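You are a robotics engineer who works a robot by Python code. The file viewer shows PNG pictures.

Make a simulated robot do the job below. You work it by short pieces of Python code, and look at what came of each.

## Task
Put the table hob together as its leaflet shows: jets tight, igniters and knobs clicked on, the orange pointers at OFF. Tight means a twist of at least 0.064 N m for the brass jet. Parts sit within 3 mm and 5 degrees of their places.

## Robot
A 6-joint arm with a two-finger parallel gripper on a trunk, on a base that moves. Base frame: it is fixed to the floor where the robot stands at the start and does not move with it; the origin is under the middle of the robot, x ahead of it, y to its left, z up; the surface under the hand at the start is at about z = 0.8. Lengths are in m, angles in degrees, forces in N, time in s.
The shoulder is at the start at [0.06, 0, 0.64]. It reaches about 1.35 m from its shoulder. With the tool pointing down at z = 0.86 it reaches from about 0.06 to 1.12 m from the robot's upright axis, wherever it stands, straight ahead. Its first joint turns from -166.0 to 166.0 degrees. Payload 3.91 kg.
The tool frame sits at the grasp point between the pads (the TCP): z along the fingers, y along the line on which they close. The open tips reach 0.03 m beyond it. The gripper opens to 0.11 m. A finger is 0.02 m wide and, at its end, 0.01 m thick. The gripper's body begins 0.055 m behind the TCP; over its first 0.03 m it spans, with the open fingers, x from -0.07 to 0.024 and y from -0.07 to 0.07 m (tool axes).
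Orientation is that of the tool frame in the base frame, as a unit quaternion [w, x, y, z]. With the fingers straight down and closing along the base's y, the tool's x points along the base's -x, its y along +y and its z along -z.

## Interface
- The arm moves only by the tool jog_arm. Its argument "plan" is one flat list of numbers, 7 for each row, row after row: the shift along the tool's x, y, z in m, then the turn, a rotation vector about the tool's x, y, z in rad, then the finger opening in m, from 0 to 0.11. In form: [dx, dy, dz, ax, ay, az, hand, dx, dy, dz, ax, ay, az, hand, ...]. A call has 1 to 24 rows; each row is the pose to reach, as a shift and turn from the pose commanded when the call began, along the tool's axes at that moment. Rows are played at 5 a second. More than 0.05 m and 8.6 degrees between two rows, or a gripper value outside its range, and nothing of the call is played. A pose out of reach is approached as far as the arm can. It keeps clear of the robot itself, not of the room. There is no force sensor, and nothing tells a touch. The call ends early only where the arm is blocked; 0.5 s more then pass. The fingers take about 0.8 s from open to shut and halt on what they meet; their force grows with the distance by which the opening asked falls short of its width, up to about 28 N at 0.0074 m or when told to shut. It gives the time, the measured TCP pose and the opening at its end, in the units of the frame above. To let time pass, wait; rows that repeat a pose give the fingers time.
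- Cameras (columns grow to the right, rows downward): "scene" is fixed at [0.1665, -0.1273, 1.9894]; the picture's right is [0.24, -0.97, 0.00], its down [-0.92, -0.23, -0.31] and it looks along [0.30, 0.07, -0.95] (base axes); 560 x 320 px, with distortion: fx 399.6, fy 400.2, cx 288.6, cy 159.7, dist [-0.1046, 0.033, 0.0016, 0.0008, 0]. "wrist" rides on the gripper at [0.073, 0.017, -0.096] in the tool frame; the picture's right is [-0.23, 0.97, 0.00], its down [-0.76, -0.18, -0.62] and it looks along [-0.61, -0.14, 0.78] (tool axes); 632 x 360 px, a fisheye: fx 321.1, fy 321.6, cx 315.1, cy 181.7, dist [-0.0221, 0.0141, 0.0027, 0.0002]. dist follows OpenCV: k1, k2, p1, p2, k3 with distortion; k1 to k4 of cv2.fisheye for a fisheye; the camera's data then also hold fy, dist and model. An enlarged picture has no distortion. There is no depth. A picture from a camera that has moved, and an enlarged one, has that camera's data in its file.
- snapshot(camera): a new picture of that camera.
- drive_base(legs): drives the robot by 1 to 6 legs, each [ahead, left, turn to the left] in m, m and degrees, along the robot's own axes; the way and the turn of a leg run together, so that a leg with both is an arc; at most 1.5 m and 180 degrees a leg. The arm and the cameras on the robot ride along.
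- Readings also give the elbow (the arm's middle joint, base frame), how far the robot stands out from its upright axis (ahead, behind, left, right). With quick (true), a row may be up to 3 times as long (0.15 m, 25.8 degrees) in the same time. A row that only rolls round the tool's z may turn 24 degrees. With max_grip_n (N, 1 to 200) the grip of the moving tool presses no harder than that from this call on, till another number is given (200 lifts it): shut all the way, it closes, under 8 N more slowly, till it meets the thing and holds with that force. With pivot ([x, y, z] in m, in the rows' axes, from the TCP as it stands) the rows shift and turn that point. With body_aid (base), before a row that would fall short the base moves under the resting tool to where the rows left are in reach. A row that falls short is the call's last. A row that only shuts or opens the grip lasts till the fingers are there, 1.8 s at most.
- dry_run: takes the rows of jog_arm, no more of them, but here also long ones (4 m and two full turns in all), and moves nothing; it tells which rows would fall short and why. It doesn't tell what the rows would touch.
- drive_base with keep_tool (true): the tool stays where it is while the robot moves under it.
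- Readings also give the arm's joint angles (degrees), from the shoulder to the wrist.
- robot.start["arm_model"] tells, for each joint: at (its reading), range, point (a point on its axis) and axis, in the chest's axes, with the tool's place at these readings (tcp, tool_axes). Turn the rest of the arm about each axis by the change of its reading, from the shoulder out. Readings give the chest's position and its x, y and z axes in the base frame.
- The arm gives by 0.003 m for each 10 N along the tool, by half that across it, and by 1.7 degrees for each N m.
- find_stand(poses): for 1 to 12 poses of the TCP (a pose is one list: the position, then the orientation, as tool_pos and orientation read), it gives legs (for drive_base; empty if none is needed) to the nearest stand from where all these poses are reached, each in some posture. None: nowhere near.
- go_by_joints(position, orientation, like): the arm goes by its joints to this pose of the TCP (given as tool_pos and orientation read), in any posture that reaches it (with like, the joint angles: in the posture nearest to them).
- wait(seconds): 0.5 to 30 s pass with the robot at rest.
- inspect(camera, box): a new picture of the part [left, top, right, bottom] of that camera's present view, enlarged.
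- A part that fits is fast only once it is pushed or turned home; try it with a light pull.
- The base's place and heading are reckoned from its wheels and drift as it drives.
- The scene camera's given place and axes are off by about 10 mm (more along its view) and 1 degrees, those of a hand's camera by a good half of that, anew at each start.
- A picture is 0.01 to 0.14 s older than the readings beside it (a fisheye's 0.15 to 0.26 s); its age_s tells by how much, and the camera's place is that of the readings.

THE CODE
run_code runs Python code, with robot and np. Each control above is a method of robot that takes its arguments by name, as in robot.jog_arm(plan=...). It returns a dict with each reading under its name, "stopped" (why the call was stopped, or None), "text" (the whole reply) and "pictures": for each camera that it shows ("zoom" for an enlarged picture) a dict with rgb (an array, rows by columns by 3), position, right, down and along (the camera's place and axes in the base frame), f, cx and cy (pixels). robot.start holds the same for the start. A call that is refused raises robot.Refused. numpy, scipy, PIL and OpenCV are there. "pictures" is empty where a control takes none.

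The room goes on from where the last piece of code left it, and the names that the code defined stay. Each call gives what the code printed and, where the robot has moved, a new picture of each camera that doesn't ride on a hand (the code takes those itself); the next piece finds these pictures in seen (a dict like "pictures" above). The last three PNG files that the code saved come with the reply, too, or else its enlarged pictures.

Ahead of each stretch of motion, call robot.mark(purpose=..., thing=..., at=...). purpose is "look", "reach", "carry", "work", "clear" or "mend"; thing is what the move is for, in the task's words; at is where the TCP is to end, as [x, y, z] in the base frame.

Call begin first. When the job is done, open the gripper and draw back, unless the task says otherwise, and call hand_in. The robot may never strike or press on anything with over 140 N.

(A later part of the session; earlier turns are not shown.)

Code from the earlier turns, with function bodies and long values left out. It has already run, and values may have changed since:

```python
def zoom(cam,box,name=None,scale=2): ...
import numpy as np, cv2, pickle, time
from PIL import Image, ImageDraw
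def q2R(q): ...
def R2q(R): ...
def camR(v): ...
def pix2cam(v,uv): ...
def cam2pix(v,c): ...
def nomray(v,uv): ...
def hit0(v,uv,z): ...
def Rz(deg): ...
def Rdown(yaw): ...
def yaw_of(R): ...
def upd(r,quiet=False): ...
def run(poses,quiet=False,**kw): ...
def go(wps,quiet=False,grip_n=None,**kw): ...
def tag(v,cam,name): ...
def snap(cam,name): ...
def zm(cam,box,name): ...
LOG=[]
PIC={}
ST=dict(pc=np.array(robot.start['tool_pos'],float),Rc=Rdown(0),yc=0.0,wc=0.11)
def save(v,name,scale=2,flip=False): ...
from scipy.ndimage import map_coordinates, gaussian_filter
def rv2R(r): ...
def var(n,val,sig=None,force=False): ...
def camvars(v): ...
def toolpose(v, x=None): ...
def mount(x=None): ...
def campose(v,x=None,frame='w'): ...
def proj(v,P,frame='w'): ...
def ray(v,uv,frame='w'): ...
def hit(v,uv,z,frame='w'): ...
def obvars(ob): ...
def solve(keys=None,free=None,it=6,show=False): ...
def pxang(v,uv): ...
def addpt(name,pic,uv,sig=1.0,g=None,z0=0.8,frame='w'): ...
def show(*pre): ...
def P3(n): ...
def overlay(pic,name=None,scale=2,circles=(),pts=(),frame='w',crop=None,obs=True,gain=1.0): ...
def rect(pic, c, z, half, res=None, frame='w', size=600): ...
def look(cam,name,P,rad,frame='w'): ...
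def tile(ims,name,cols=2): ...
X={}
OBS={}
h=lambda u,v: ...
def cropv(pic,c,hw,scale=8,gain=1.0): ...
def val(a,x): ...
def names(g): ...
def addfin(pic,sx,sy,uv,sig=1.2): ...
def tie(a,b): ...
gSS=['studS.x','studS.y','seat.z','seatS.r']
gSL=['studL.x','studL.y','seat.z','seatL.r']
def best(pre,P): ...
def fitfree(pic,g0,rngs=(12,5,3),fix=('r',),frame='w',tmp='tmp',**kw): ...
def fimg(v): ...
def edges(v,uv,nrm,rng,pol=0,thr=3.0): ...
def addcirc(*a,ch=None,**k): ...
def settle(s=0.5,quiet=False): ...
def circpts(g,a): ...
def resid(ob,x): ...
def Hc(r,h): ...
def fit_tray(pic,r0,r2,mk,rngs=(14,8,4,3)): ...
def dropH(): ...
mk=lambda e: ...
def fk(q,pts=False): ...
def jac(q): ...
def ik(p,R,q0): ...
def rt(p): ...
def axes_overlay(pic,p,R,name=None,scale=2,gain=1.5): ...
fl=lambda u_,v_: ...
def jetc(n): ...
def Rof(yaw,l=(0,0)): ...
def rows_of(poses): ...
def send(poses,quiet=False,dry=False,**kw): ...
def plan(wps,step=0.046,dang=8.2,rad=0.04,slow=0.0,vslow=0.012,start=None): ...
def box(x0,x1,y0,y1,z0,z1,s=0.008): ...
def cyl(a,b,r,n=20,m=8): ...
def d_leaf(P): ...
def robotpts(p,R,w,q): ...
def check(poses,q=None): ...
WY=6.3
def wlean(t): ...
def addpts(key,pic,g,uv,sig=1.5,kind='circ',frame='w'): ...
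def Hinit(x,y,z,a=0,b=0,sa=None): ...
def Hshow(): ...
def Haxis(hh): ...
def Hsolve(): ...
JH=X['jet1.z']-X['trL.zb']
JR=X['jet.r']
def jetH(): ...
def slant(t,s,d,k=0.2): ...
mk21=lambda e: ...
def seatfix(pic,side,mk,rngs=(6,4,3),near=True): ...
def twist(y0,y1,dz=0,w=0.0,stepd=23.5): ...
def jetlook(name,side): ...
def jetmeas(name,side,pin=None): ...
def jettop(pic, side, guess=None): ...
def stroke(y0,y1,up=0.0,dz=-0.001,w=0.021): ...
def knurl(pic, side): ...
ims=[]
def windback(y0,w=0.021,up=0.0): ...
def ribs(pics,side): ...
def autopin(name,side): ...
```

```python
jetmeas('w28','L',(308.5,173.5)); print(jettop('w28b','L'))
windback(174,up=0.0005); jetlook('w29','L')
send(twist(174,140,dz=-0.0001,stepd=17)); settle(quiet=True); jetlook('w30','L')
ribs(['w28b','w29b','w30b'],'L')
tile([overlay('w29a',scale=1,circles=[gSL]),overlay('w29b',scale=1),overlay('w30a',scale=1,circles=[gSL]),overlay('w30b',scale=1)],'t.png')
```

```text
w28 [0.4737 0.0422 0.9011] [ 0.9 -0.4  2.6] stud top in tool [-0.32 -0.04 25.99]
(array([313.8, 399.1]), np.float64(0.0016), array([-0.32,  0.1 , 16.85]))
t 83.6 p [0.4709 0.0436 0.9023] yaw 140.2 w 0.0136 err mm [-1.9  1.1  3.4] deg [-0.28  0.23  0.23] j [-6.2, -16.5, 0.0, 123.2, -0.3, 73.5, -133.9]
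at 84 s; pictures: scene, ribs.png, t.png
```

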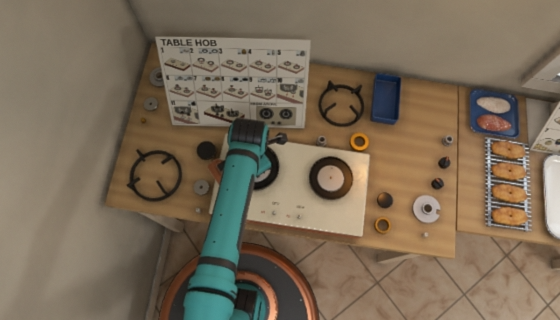

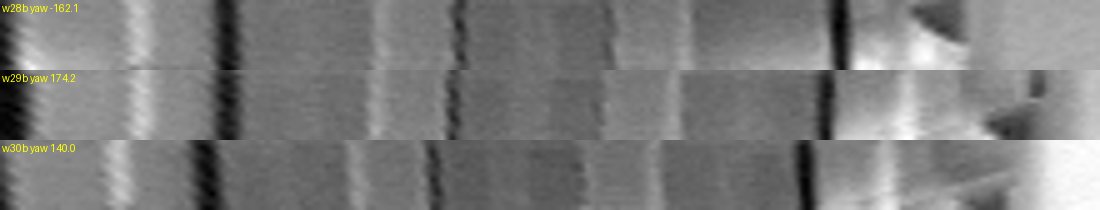

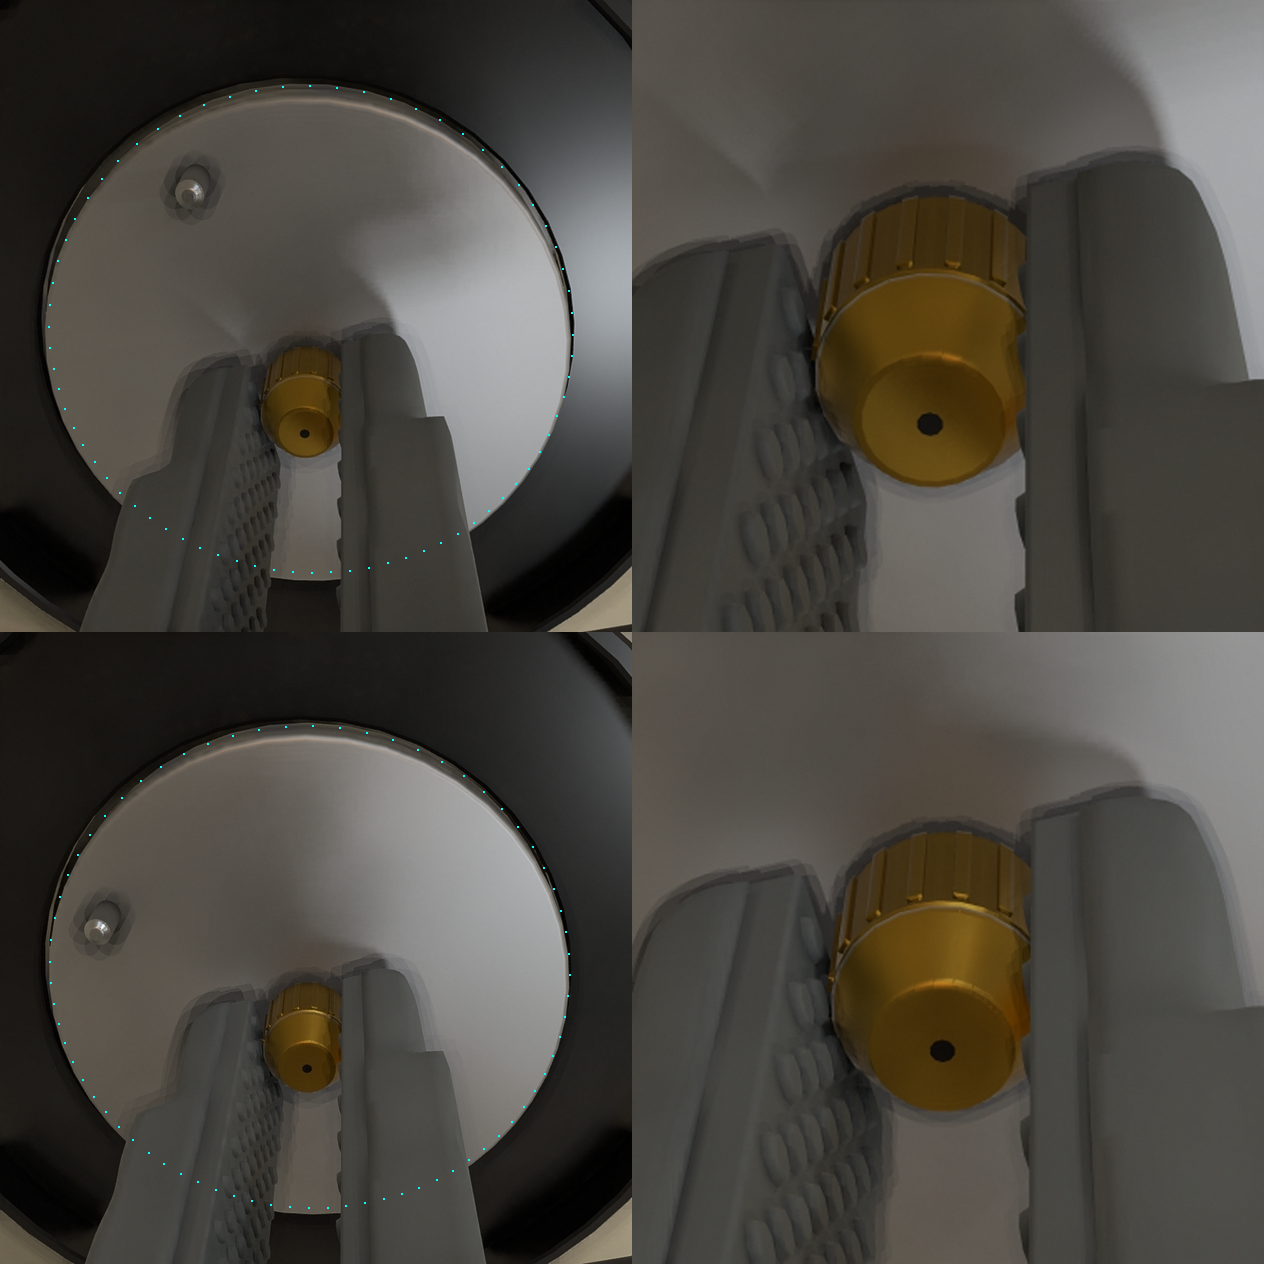

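```python
send(twist(140,-152,dz=-0.0008),quiet=True); settle(quiet=True); jetlook('w31','L')
send(twist(-152,-163)); settle(quiet=True); jetlook('w32','L')
jetmeas('w32','L'); print(jettop('w32b','L'))
ribs(['w30b','w31b','w32b'],'L')
tile([overlay('w32a',scale=1,pts=[[X['pinL.x'],X['pinL.y'],X['pinS.z']]]),overlay('w32b',scale=1)],'t.png')
```

```text
t 88.6 p [0.4723 0.0429 0.903 ] yaw -163.2 w 0.0135 err mm [-0.5  0.4  4.9] deg [-0.32 -0.16 -0.2 ] j [-6.2, -16.5, 0.0, 123.3, -0.4, 72.9, 169.5] 
w32 [0.474  0.0427 0.9023] [1.2 0.2 4.2] stud top in tool [-0.71  0.44 27.21]
(array([301.7, 423.1]), np.float64(0.0023), array([-0.59,  0.15, 17.35]))
at 89 s; pictures: scene, ribs.png, t.png
```

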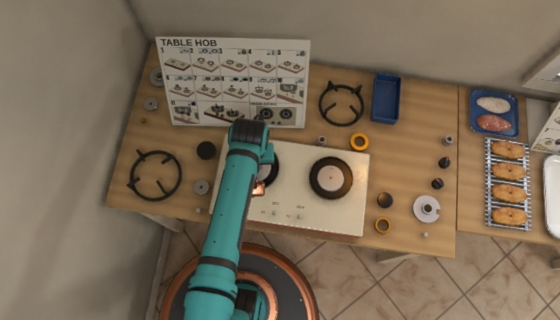

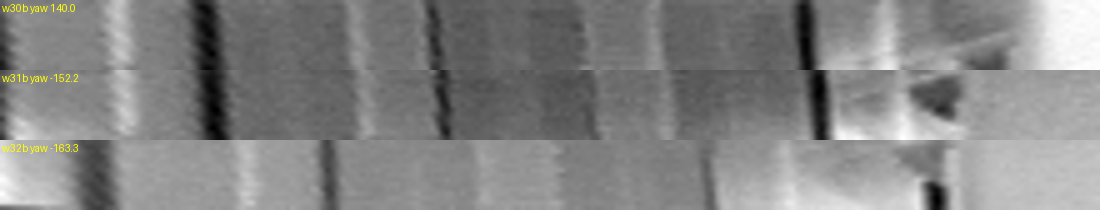

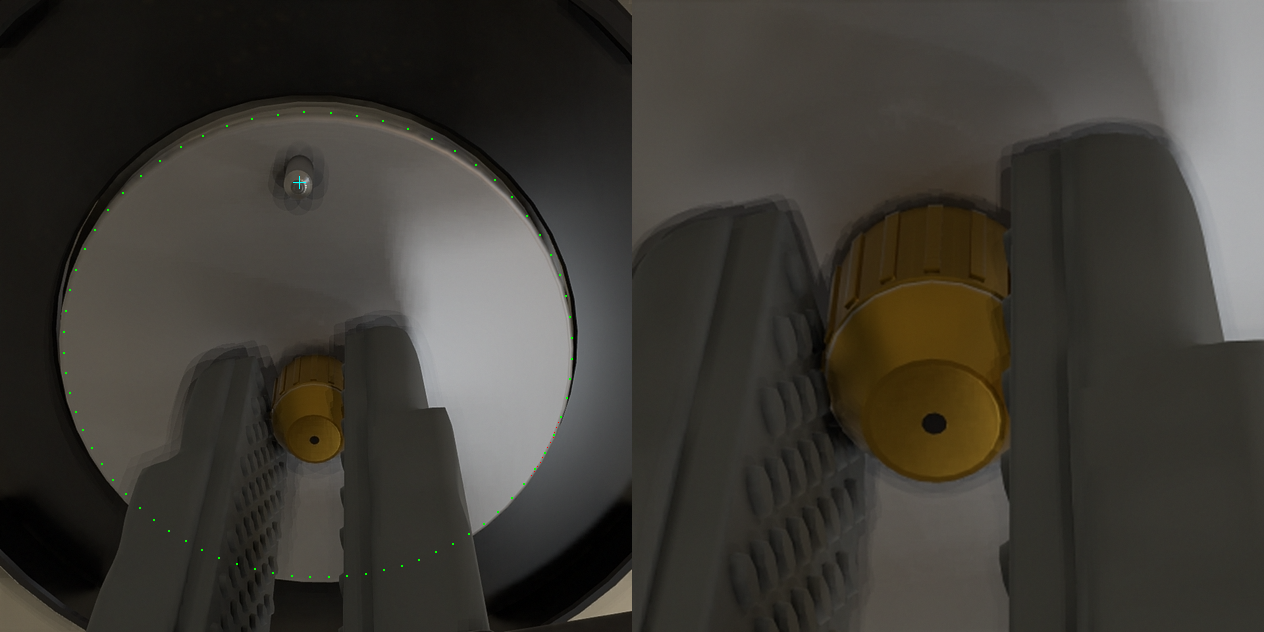

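```python
p=ST['pc']+[0,0,0.001]; y=ST['yc']; n=9
send([(ST['pc'],y,0.021)]+[(ST['pc']+[0,0,0.001*k/n],y+(45-y)*k/n,0.021) for k in range(1,n+1)],quiet=True)
send([(p,45,0)],max_grip_n=28); settle(quiet=True); jetlook('w33','L')
send(twist(45,34)); settle(quiet=True); jetlook('w34','L')
send(twist(34,17)); settle(quiet=True); jetlook('w35','L')
ribs(['w32b','w33b','w34b','w35b'],'L')
tile([overlay('w33a',scale=1,circles=[gSL]),overlay('w33b',scale=1),overlay('w35a',scale=1,circles=[gSL]),overlay('w35b',scale=1)],'t.png')
```

```text
t 92.5 p [0.4743 0.0424 0.9023] yaw 44.9 w 0.0135 err mm [ 1.5 -0.1  3.2] deg [ 0.    0.   -0.08] j [-5.9, -16.5, 0.0, 123.2, 0.1, 73.3, -39.0] 
t 94.0 p [0.4738 0.0421 0.9023] yaw 34.2 w 0.0136 err mm [ 1.  -0.4  3.2] deg [-0.19 -0.18  0.19] j [-6.0, -16.6, 0.0, 123.3, -0.1, 73.1, -28.3] 
t 95.3 p [0.4729 0.0428 0.9021] yaw 17.7 w 0.0135 err mm [0.1 0.3 3. ] deg [-0.08 -0.24  0.72] j [-5.9, -16.6, 0.0, 123.3, -0.1, 73.1, -11.6]
at 96 s; pictures: scene, ribs.png, t.png
```

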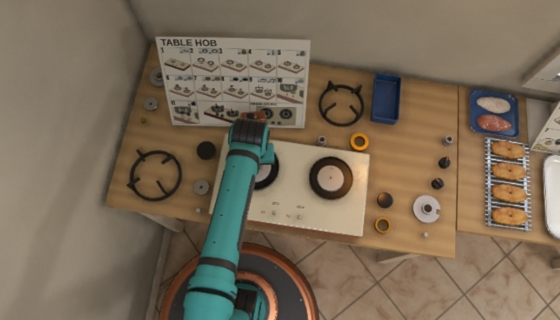

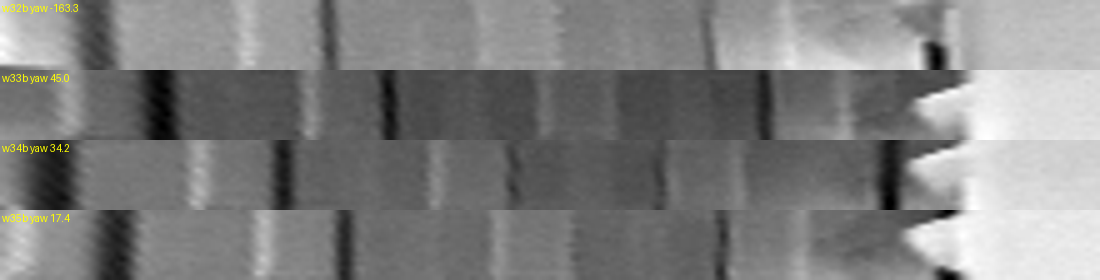

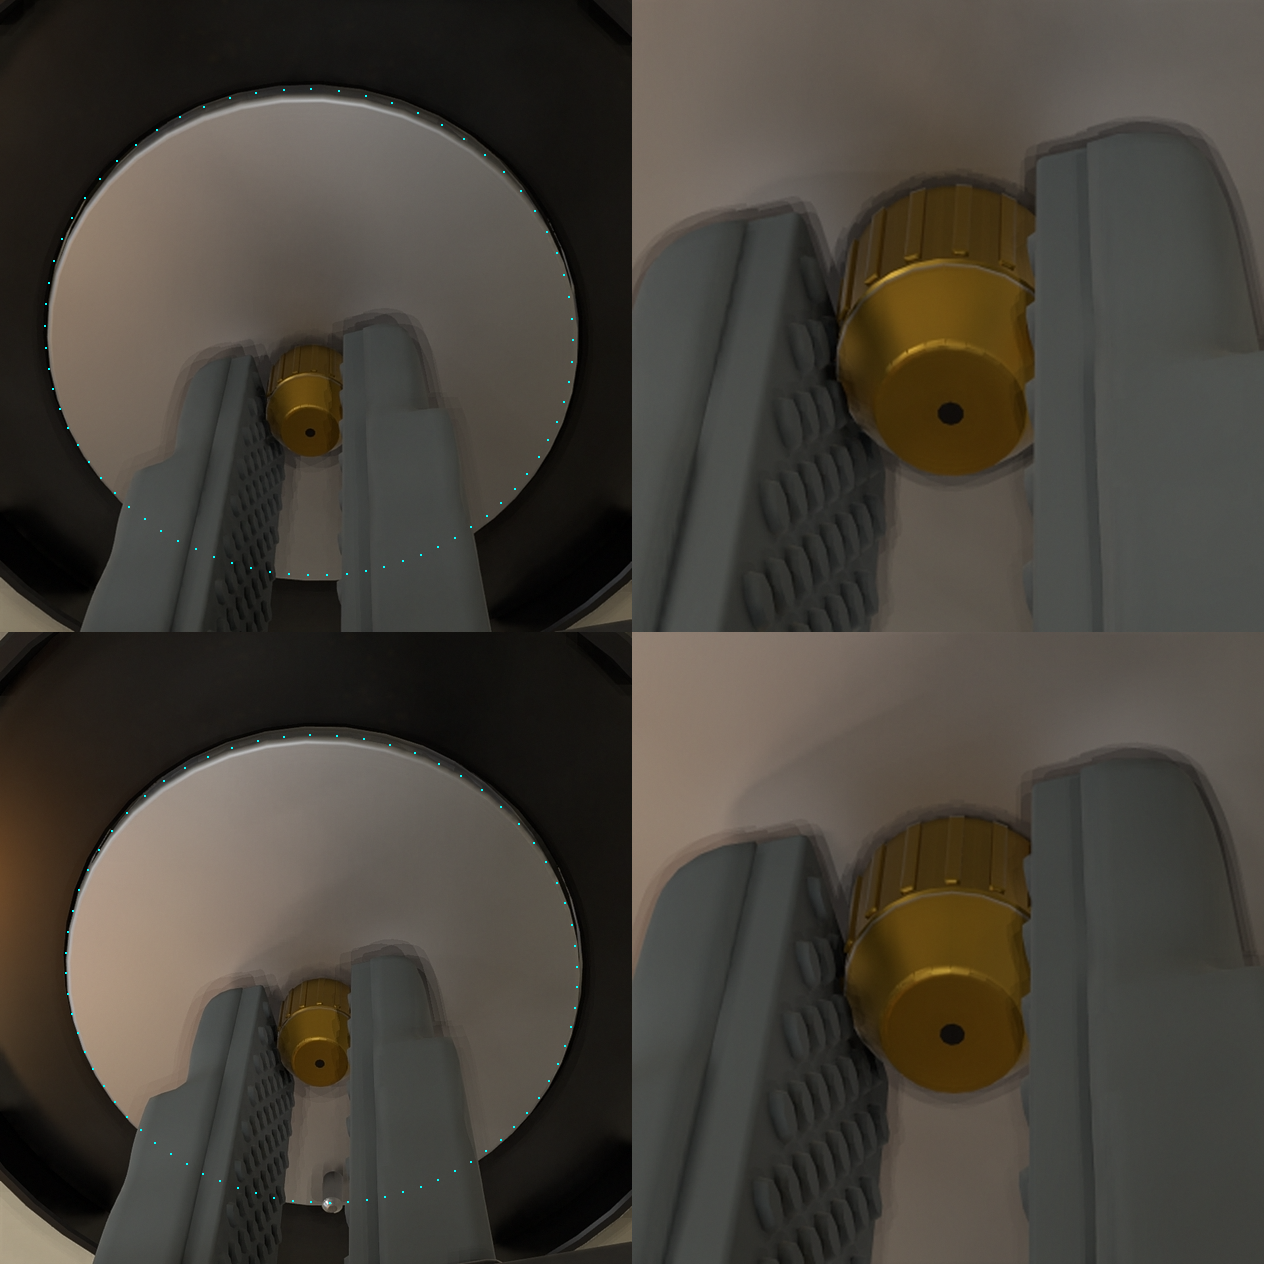

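```python
for t in (0,4,6):
    ln=wlean(t); Rj=Rof(WY,ln); tipc=np.array([X['jet1.x'],X['jet1.y'],X['trL.zb']+0.003]); gj=tipc-0.03*Rj[:,2]
    pre=gj-0.03*Rj[:,2]; pre2=gj-0.08*Rj[:,2]; p=ST['pc']
    P1=plan([(p[0],p[1],0.94,17,0.022),(0.48,0.36,0.94,WY,0.024,*ln),(pre2[0]-0.005,pre2[1]-0.005,pre2[2],WY,0.024,*ln),(*pre,WY,0.024,*ln)],rad=[0.03,0.08,0.03])
    q=check(P1); check([(gj,WY,0.024,ln)],q)
```

```text
12 rows {'wall': (0.0029, 'wrist', 11), 'back': (0.1874, 'copper', 11), 'leaf': (0.028, 'copper', 8)} j7 -11..36 end [-42.3   8.2 102.9  -0.   69.   36. ]
1 rows {'wall': (0.0029, 'wrist', 0), 'back': (0.1874, 'copper', 0), 'leaf': (0.0394, 'body', 0)} j7 36..36 end [-42.3   9.  105.   -0.   65.9  36. ]
12 rows {'wall': (0.0189, 'body', 11), 'back': (0.1874, 'copper', 11), 'leaf': (0.0202, 'copper', 9)} j7 -11..33 end [-41.    7.2 104.1   3.6  66.4  33.3]
1 rows {'wall': (0.0168, 'body', 0), 'back': (0.1874, 'copper', 0), 'leaf': (0.0336, 'body', 0)} j7 33..33 end [-41.1   8.2 106.2   3.7  63.4  33.2]
12 rows {'wall': (0.0231, 'body', 11), 'back': (0.1874, 'copper', 11), 'leaf': (0.0147, 'copper', 9)} j7 -11..32 end [-40.3   6.7 104.8   5.5  65.2  31.8]
1 rows {'wall': (0.0199, 'body', 0), 'back': (0.1874, 'copper', 0), 'leaf': (0.0308, 'body', 0)} j7 32..32 end [-40.5   7.8 106.8   5.6  62.2  31.8]
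at 96 s; pictures: none, as the robot has not moved
```

```python
ln=wlean(4); Rj=Rof(WY,ln); tipc=np.array([X['jet1.x'],X['jet1.y'],X['trL.zb']+0.003]); gj=tipc-0.03*Rj[:,2]
eJ=np.array([0.001,0.002,0.0035]); pre=gj-0.018*Rj[:,2]-eJ; pre2=gj-0.07*Rj[:,2]-eJ; p=ST['pc'].copy()
robot.mark(purpose='clear',thing='first jet',at=[p[0],p[1],0.94])
send([(p,17,0.022)],quiet=True,max_grip_n=16)
P1=plan([(p[0],p[1],0.94,17,0.022),(0.47,0.385,0.935,WY,0.024,*ln),(pre2[0]-0.003,pre2[1],pre2[2],WY,0.024,*ln),(*pre,WY,0.024,*ln)],rad=[0.03,0.07,0.03],slow=0.012,vslow=0.01)
check(P1)
robot.mark(purpose='reach',thing='second jet',at=list(gj))
run(P1); settle()
look('wrist','w36a',[X['jet1.x'],X['jet1.y'],0.807],0.018); look('wrist','w36b',[X['pl1.x'],X['pl1.y'],0.803],0.03); look('scene','sJL',[X['studL.x'],X['studL.y'],0.875],0.05)
tile([overlay('w36a',scale=1,circles=jetc('jet1'),gain=1.3),overlay('w36b',scale=1,gain=1.3,pts=[P3('pl1')]),overlay('sJL',scale=1,circles=[gSL,['studL.x','studL.y','seat.z',JR],['studL.x','studL.y',X['seat.z']+JH,0.0044]])],'t.png')
```

```text
14 rows {'wall': (0.0199, 'body', 13), 'back': (0.1886, 'copper', 13), 'leaf': (0.027, 'copper', 10)} j7 -11..34 end [-41.    7.5 105.5   3.6  64.8  33.2]
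t 100.3 p [0.5457 0.4395 0.8481] yaw 6.2 w 0.0231 err mm [0.3 2.8 0.8] deg [-0.1   0.12 -0.1 ] j [-41.0, 7.3, 0.0, 105.2, 3.7, 65.3, 33.3] 
t 100.8 p [0.5458 0.4392 0.8485] yaw 6.2 w 0.0231 err mm [0.4 2.5 1.2] deg [-0.1   0.12 -0.1 ] j [-41.0, 7.2, 0.0, 105.2, 3.7, 65.3, 33.2]
at 101 s; pictures: scene, t.png
```

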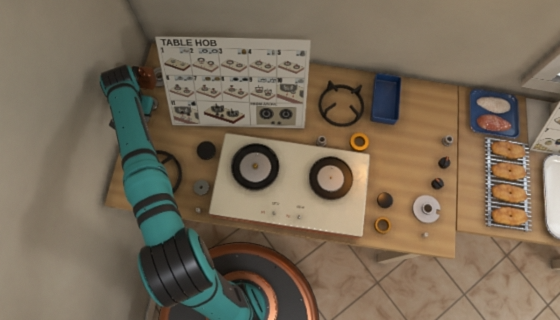

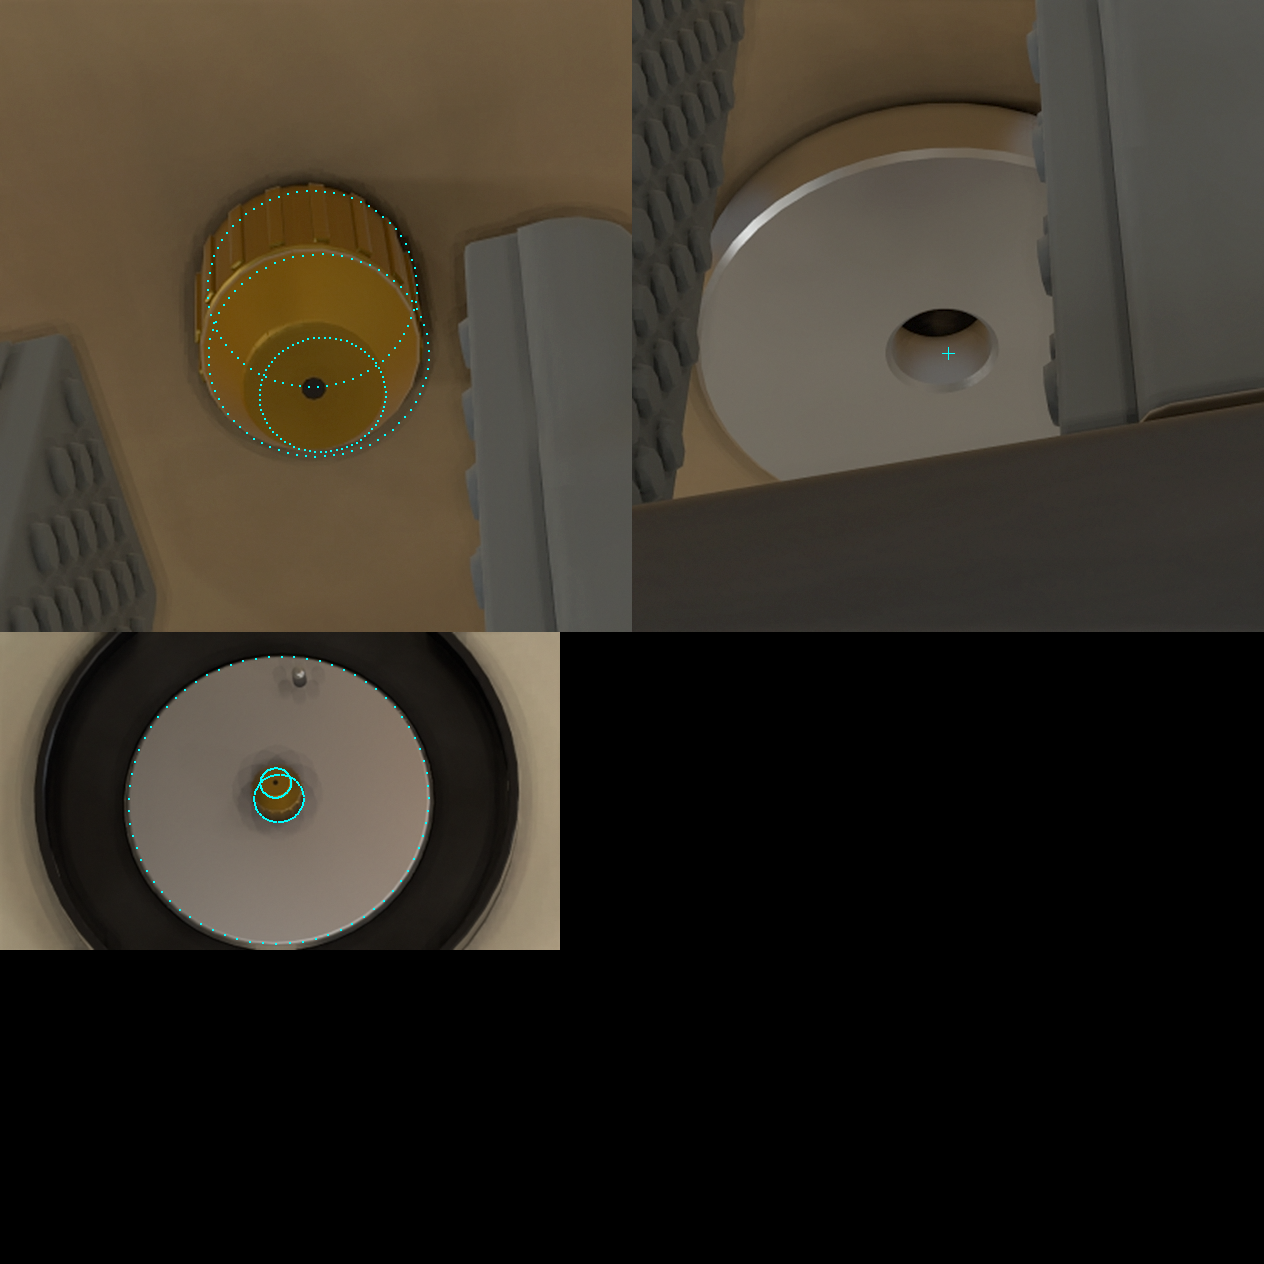

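```python
addpt('jet1','w36a',(313.5,388),sig=2); addpt('pl1','w36b',(942-632,350),sig=2)
addpts('j1s','w36a',jetc('jet1')[1],[(201,345),(225,283),(270,253),(320,246),(375,265),(410,305),(420,350),(235,420),(395,412)],sig=3)
solve(); pt36,R36=toolpose(PIC['w36a']); show('jet1','pl1'); print(pt36,pt36-ST['pc'])
tipc=np.array([X['jet1.x'],X['jet1.y'],X['trL.zb']+0.003]); gj=tipc-0.03*Rj[:,2]; p=ST['pc']+gj-pt36; print(gj-pt36)
go([(*p,WY,0.021,*ln)],slow=0.02,vslow=0.007)
send([(p,WY,0.0,ln)]); settle()
look('wrist','w37a',[X['jet1.x'],X['jet1.y'],0.807],0.018)
overlay('w37a','t.png',scale=2,gain=1.3,circles=jetH(),frame='t')
```

```text
jet1 .x=0.5457(0.4) .y=0.4419(0.4) .z=0.8160(1.1)
pl1 .x=0.6066(0.9) .y=0.4389(0.5) .z=0.8072(1.4)
[0.54742498 0.43872475 0.84857808] [0.00202422 0.00205283 0.00126467]
[-0.00152361  0.00112367 -0.01533892]
t 102.0 p [0.5445 0.438  0.8369] yaw 6.2 w 0.0209 err mm [0.6 0.2 4.9] deg [-0.11  0.24 -0.1 ] j [-41.2, 7.6, 0.0, 106.2, 3.8, 64.0, 33.3] 
t 103.3 p [0.5445 0.4377 0.8366] yaw 6.3 w 0.0137 err mm [ 0.6 -0.1  4.6] deg [-0.1   0.12  0.01] j [-41.2, 7.5, 0.0, 106.3, 3.6, 63.9, 33.4] 
t 103.8 p [0.5444 0.4377 0.8366] yaw 6.3 w 0.0137 err mm [ 0.5 -0.1  4.6] deg [-0.1   0.12  0.01] j [-41.2, 7.5, 0.0, 106.3, 3.6, 63.9, 33.4]
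at 104 s; pictures: scene, t.png
```

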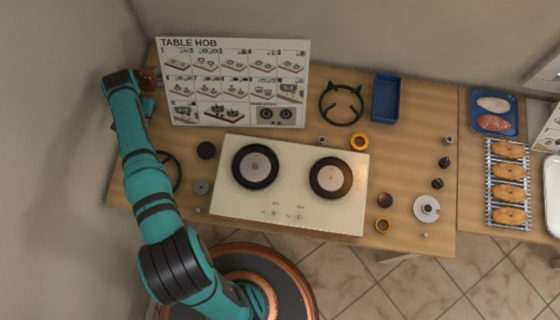

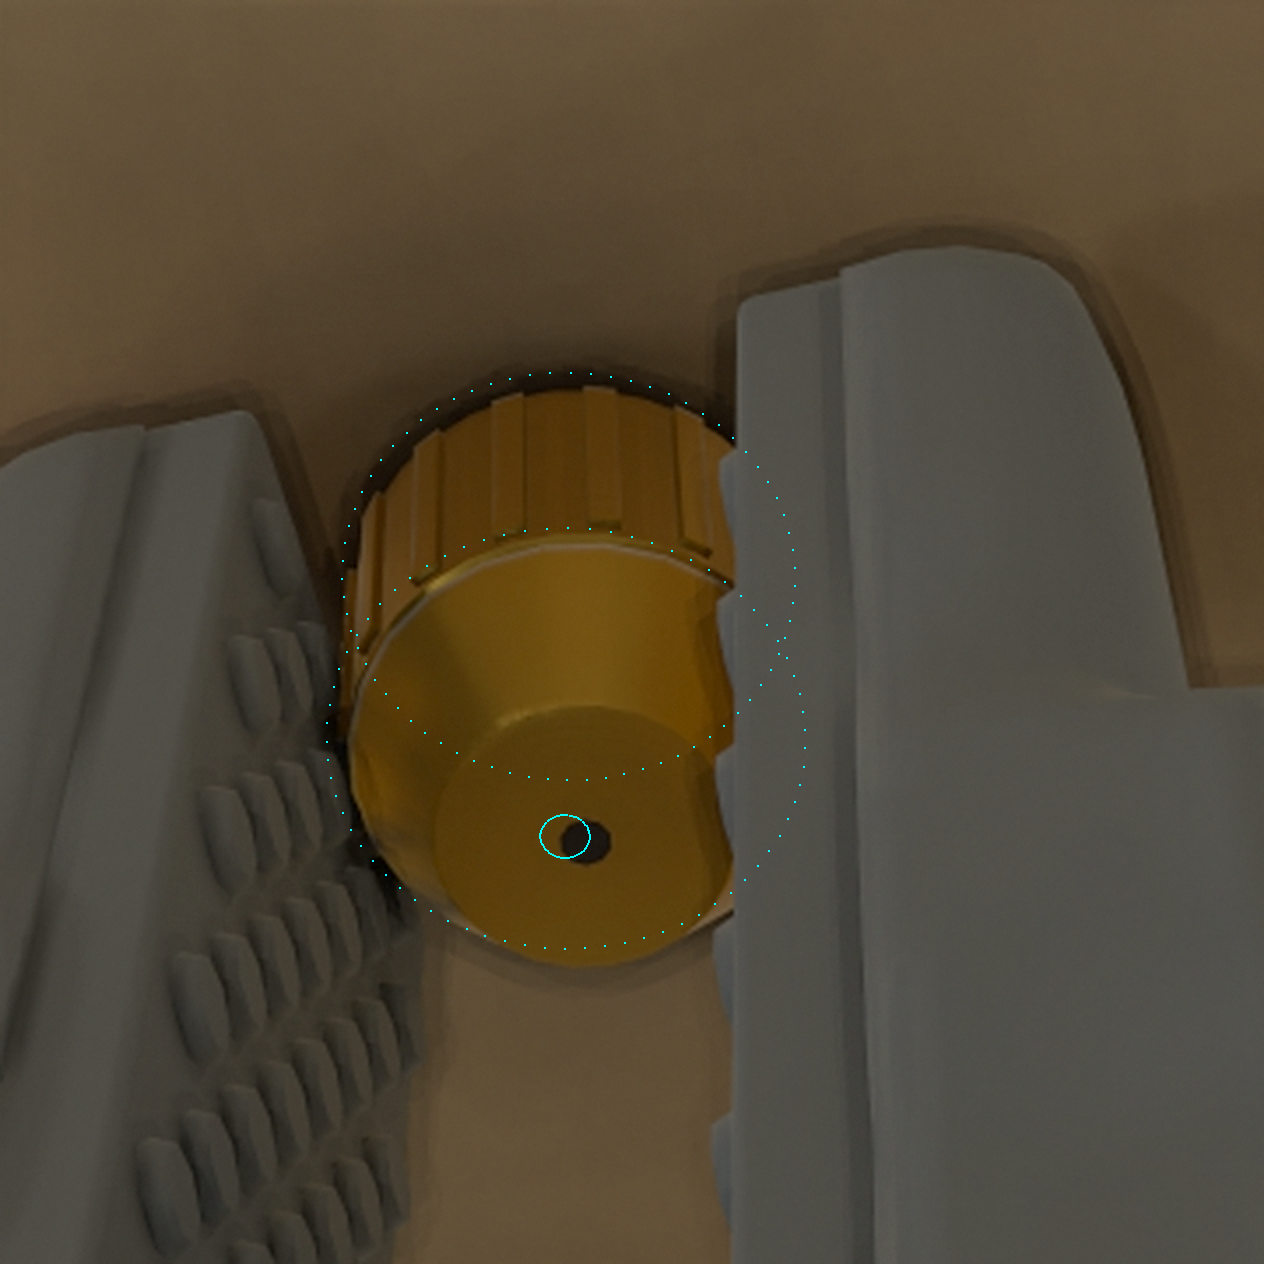

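```python
dropH(); Hinit(0,0,0.035,sa=10)
addpts('Ha','w37a',jetH()[0],[h(561,842),h(586,820),h(611,842),h(586,864)],sig=1,frame='t')
addpts('Hb','w37a',jetH()[1],[h(349,745),h(385,632),h(460,566),h(580,540),h(700,566),h(385,865),h(725,917)],sig=3,frame='t')
addpts('Hc','w37a',jetH()[2],[h(368,500),h(420,438),h(490,399),h(580,386),h(690,412)],sig=3,frame='t')
Hsolve(); dropH()
pt37,R37=toolpose(PIC['w37a']); print('from readings',((np.array([X['jet1.x'],X['jet1.y'],X['trL.zb']])-pt37)@R37*1e3).round(1))
```

```text
H [-0.24 -0.12 33.4 ] +- [0.49 0.27 1.09] tilt [ 3.1 -0. ] +- [0.7 0.7]
from readings [-1.   1.2 35.6]
at 104 s; pictures: none, as the robot has not moved
```

```python
JREL=np.array([-0.0009,0,0.0347]); tgt=np.array([X['studS.x'],X['studS.y'],X['studS.z']]); yawJ=145
tS=tgt-Rdown(yawJ)@JREL; eS=np.array([-0.0003,0.0005,0.003]); p=ST['pc']
P1=plan([(*(p-0.06*Rj[:,2]-[0.005,0,0]),WY,0,*ln),(0.47,0.34,0.945,15,0,0,0),(*(slant(tS,-1,0.04)-eS),yawJ,0),(*(slant(tS,-1,0.008)-eS),yawJ,0)],rad=[0.03,0.08,0.02],slow=0.015,vslow=0.009,dang=8.5,step=0.048)
check(P1)
robot.mark(purpose='carry',thing='second jet',at=list(tS))
run(P1); settle()
jetlook('w38','S'); look('wrist','w38c',[X['studL.x'],X['studL.y'],0.875],0.02); look('wrist','w38d',tgt+[0,0,0.008],0.02)
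overlay('w38a','t.png',circles=[gSS],pts=[P3('pinS')]); overlay('w38d','t2.png',circles=[['studS.x','studS.y','seat.z',0.003]]); overlay('w38c','t3.png',scale=1,circles=[['studL.x','studL.y','seat.z',JR],['studL.x','studL.y',X['seat.z']+JH,0.0044]])
```

```text
22 rows {'wall': (0.0199, 'body', 0), 'back': (0.1917, 'copper', 0), 'leaf': (0.0174, 'copper', 2)} j7 -167..33 end [  21.9  -10.9  117.5   -0.    73.5 -166.9]
t 109.4 p [ 0.4955 -0.1754  0.9182] yaw 144.8 w 0.0137 err mm [-1.5  0.2  3. ] deg [-0.07  0.14 -0.17] j [21.9, -11.3, 0.0, 117.3, -0.2, 74.2, -166.7] 
t 109.9 p [ 0.4955 -0.1752  0.9181] yaw 144.8 w 0.0137 err mm [-1.5  0.4  2.9] deg [-0.07  0.14 -0.17] j [21.9, -11.3, 0.0, 117.3, -0.2, 74.2, -166.7]
at 110 s; pictures: scene, t.png, t2.png, t3.png
```

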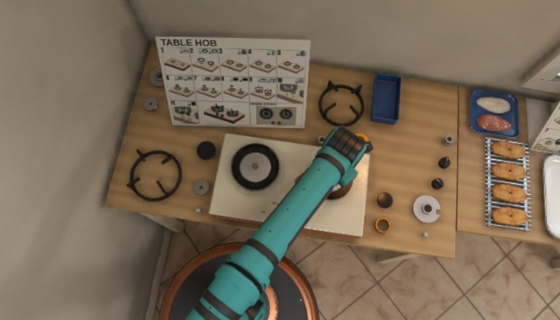

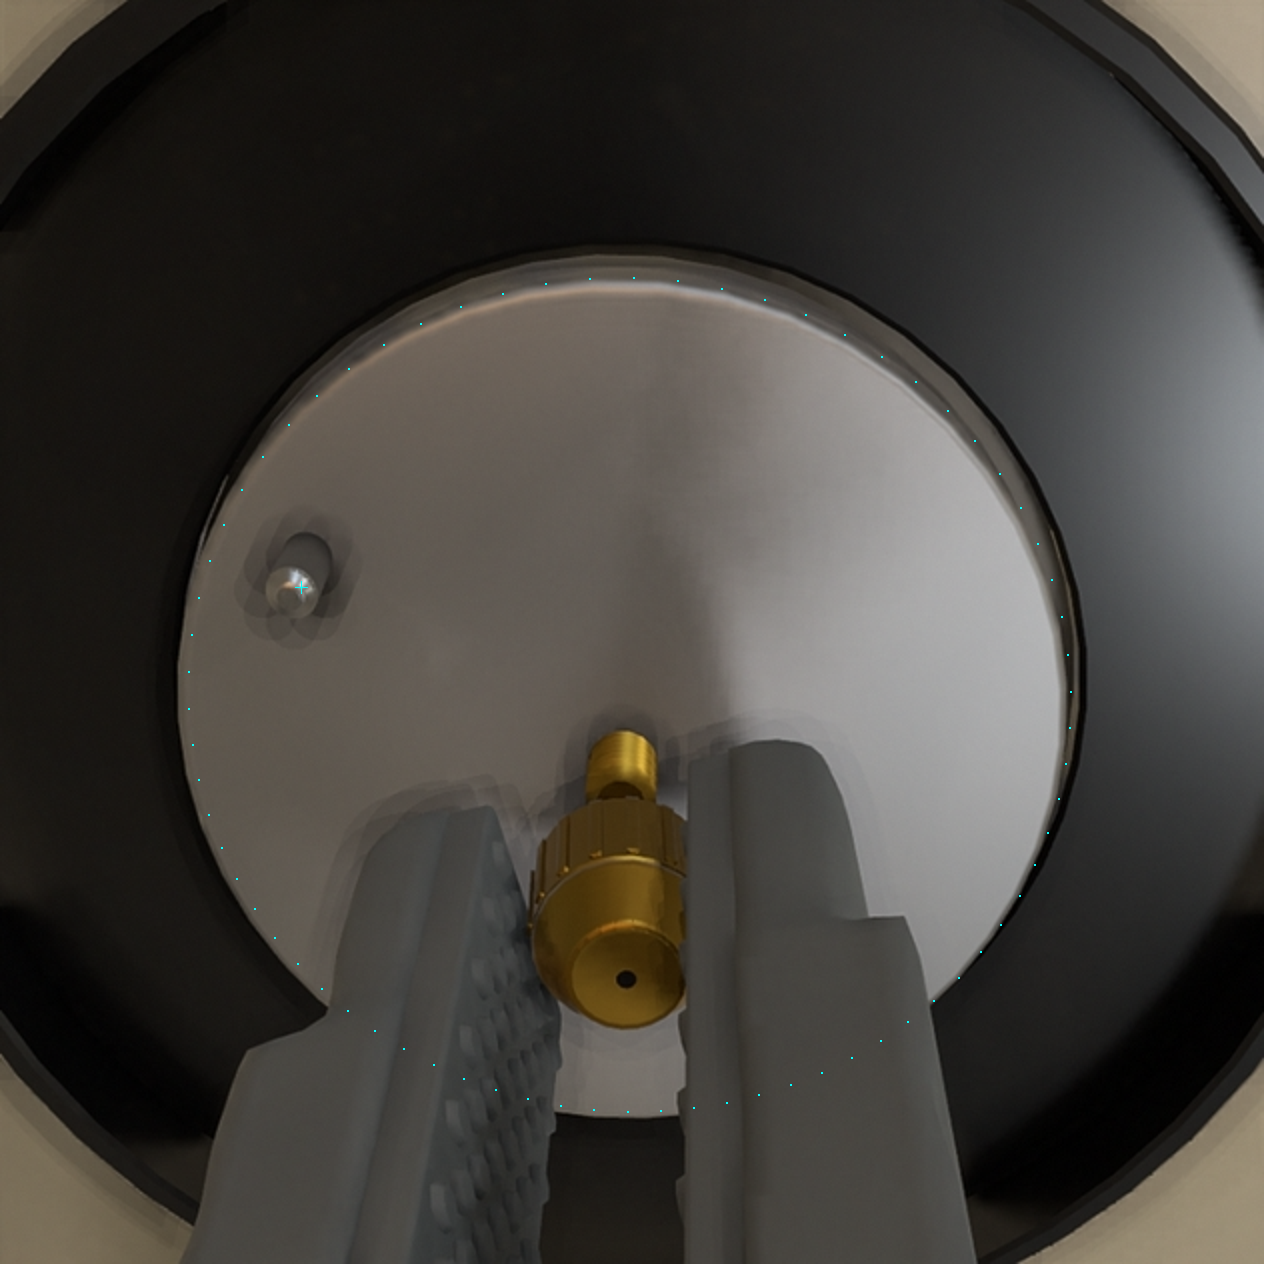

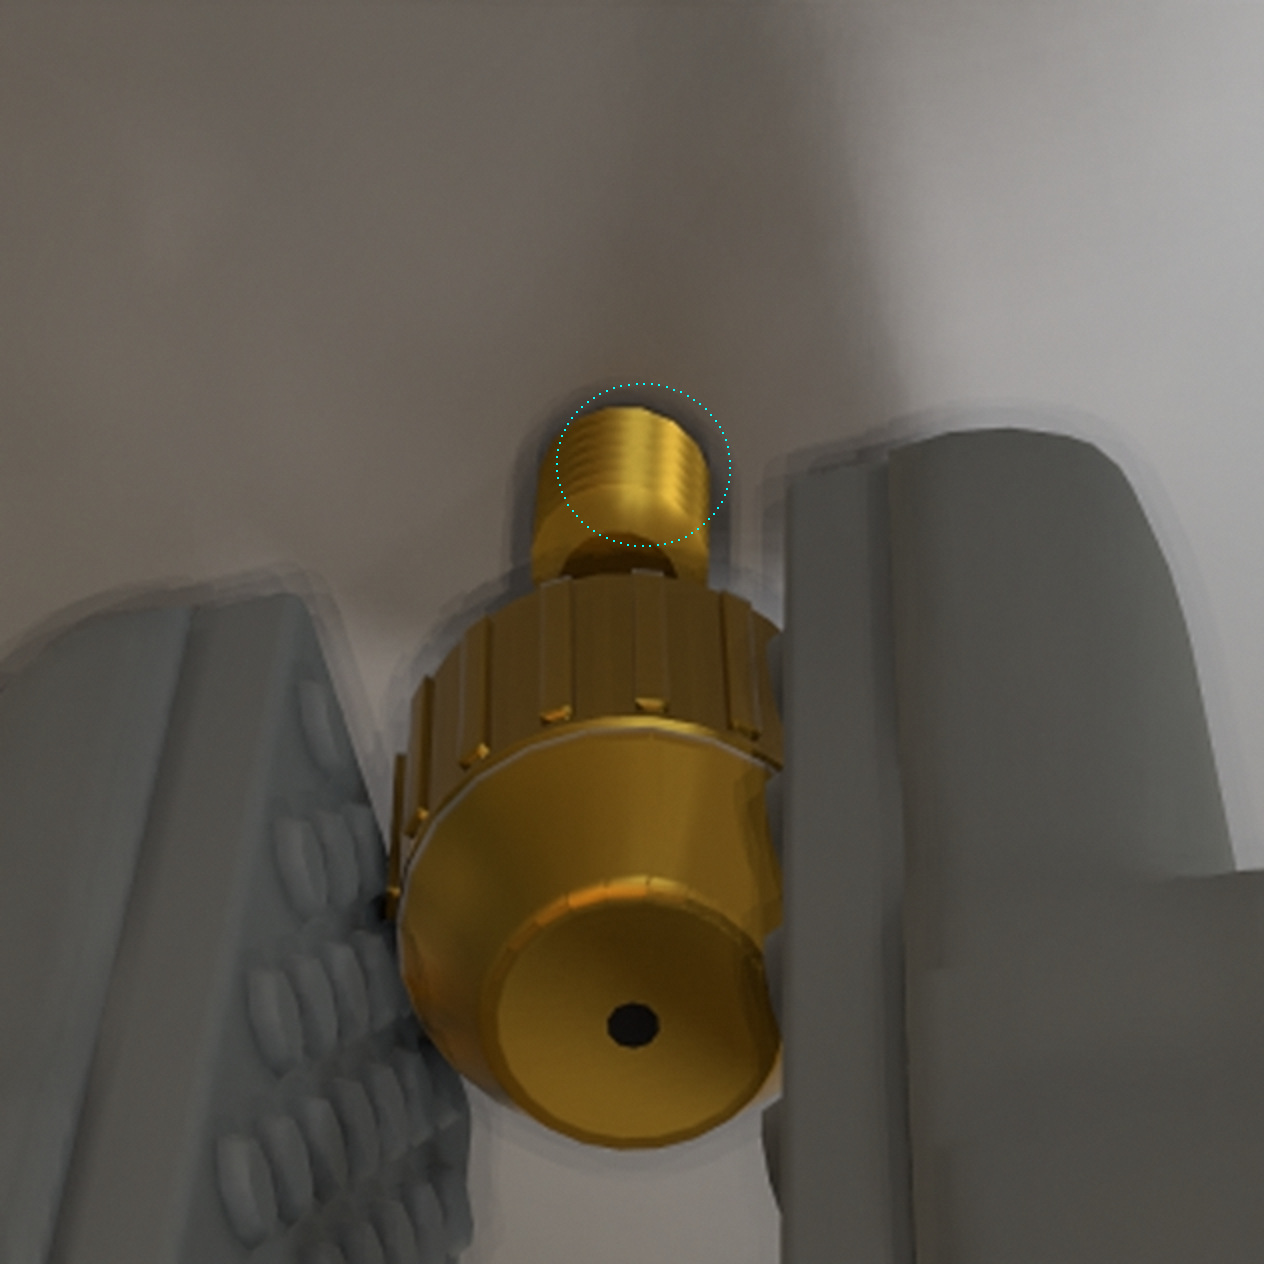

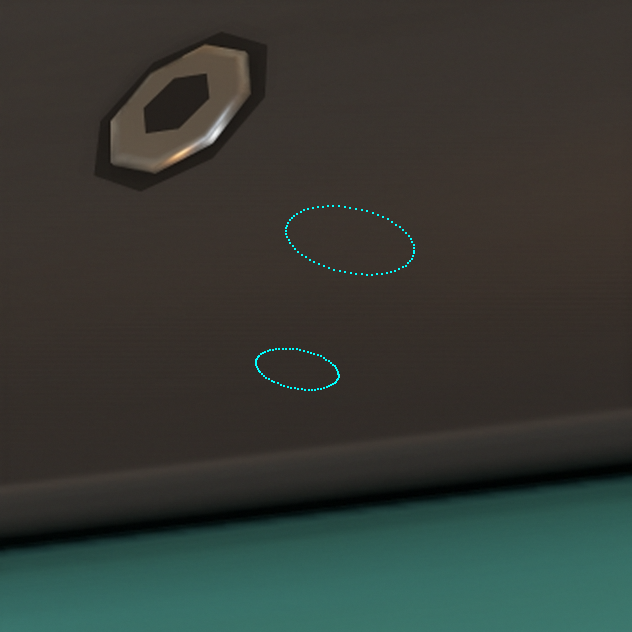

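```python
addpt('pinS','w38a',h(288,598),sig=1.0)
addpts('studSb','w38d',['studS.x','studS.y','seat.z','stud.r'],[h(545,460),h(565,428),h(600,409),h(635,407),h(675,420),h(705,460)],sig=3)
solve(keys=[k for k in OBS if '@w38' in k],free=lambda n:n.startswith('st%d_'%len(LOG)))
mk38=lambda e:(e[:,1]<490)|((e[:,0]>283)&(e[:,0]<335))
for rng in (4,3):
    addcirc('seatS','w38a',gSS,rng,pol=-1,arc=('far',85),mask=mk38,n=120); addcirc('seatS2','w38a',gSS,rng,pol=-1,arc=('near',80),sig=1.5); solve(it=4)
pt38,R38=toolpose(PIC['w38a']); print(pt38,pt38-ST['pc'])
tgt=np.array([X['studS.x'],X['studS.y'],X['studS.z']]); print('stud top in tool',((tgt-pt38)@R38*1e3).round(2))
Hinit(0,0,0.034,sa=10)
addpts('Ha','w38d',jetH()[0],[h(607,1026),h(633,1003),h(659,1025),h(633,1048)],sig=1,frame='t')
addpts('Hb','w38d',jetH()[1],[h(397,925),h(430,818),h(510,747),h(630,722),h(750,747),h(425,1030),h(490,1095),h(770,1098)],sig=3,frame='t')
addpts('Hc','w38d',jetH()[2],[h(418,680),h(465,620),h(540,583),h(630,571),h(740,598)],sig=3,frame='t')
Hsolve(); overlay('w38a','t.png'); dropH()
```

```text
[ 0.49534364 -0.17507181  0.91716283] [-0.00164182  0.0004791   0.00196504]
stud top in tool [ 2.32  0.17 41.56]
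H [-0.43 -0.14 33.71] +- [0.47 0.26 1.01] tilt [3.  0.2] +- [0.7 0.7]
at 110 s; pictures: t.png
```

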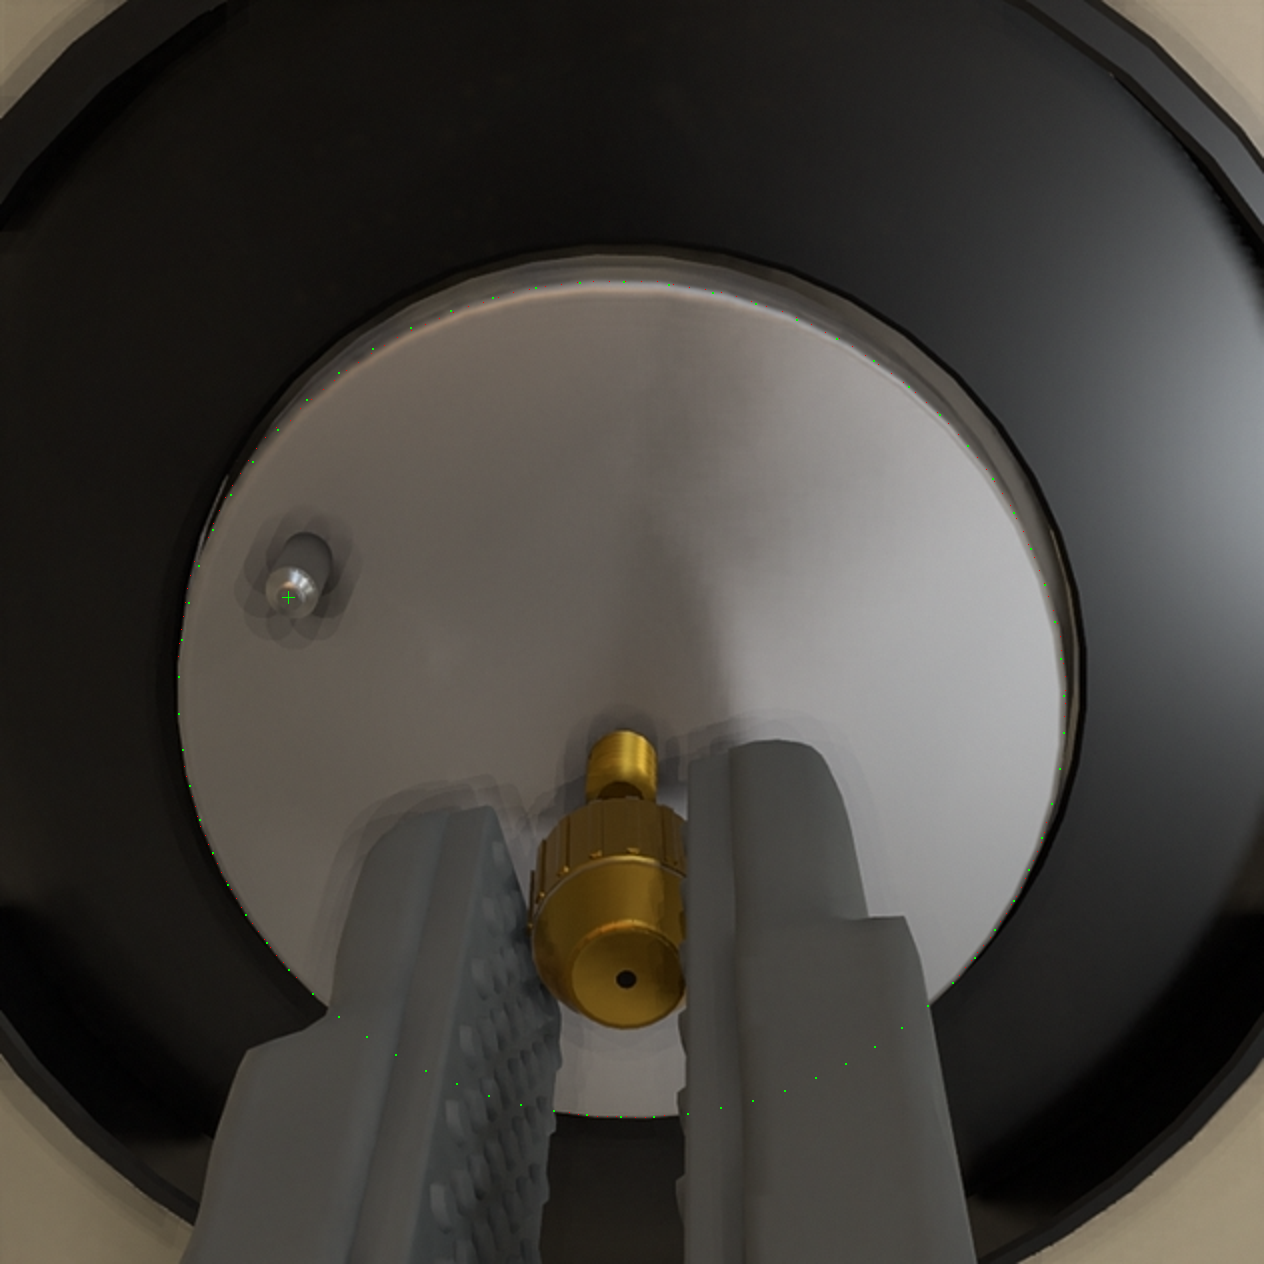

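```python
d=R38@np.array([0.0032,0.0003,0]); d[2]=0; p=ST['pc']+d
send([(ST['pc']+0.6*d+[0,0,-0.0025],yawJ,0),(p+[0,0,-0.005],yawJ,0)],quiet=True); settle()
jetlook('w39','S'); look('wrist','w39d',tgt+[0,0,0.003],0.02)
def pinspot(pic,side,rng=10):
    # refine the pin's tip by matching the previous look of it
    return proj(PIC[pic],[X['pin%s.x'%side],X['pin%s.y'%side],X['pinS.z']])[0]
pt39,R39=seatfix('w39a','S',lambda e:(e[:,1]<480)|((e[:,0]>283)&(e[:,0]<335)),rngs=(8,5,3),near=False)
print(pt39,pt39-ST['pc'],'stud top in tool',((tgt-pt39)@R39*1e3).round(2))
tile([overlay('w39a',scale=1,pts=[P3('pinS')]),overlay('w39d',scale=1,circles=[['studS.x','studS.y','seat.z','stud.r']])],'t.png')
```

```text
t 111.2 p [ 0.4982 -0.1782  0.9144] yaw 144.8 w 0.0137 err mm [-1.2 -0.6  4.2] deg [-0.07  0.14 -0.17] j [22.1, -10.8, 0.0, 117.2, -0.2, 73.7, -166.8] 
[ 0.49884779 -0.17779694  0.9131637 ] [-0.00057827 -0.00015479  0.0029659 ] stud top in tool [-2.220e+00  2.000e-02  3.758e+01]
at 111 s; pictures: scene, t.png
```

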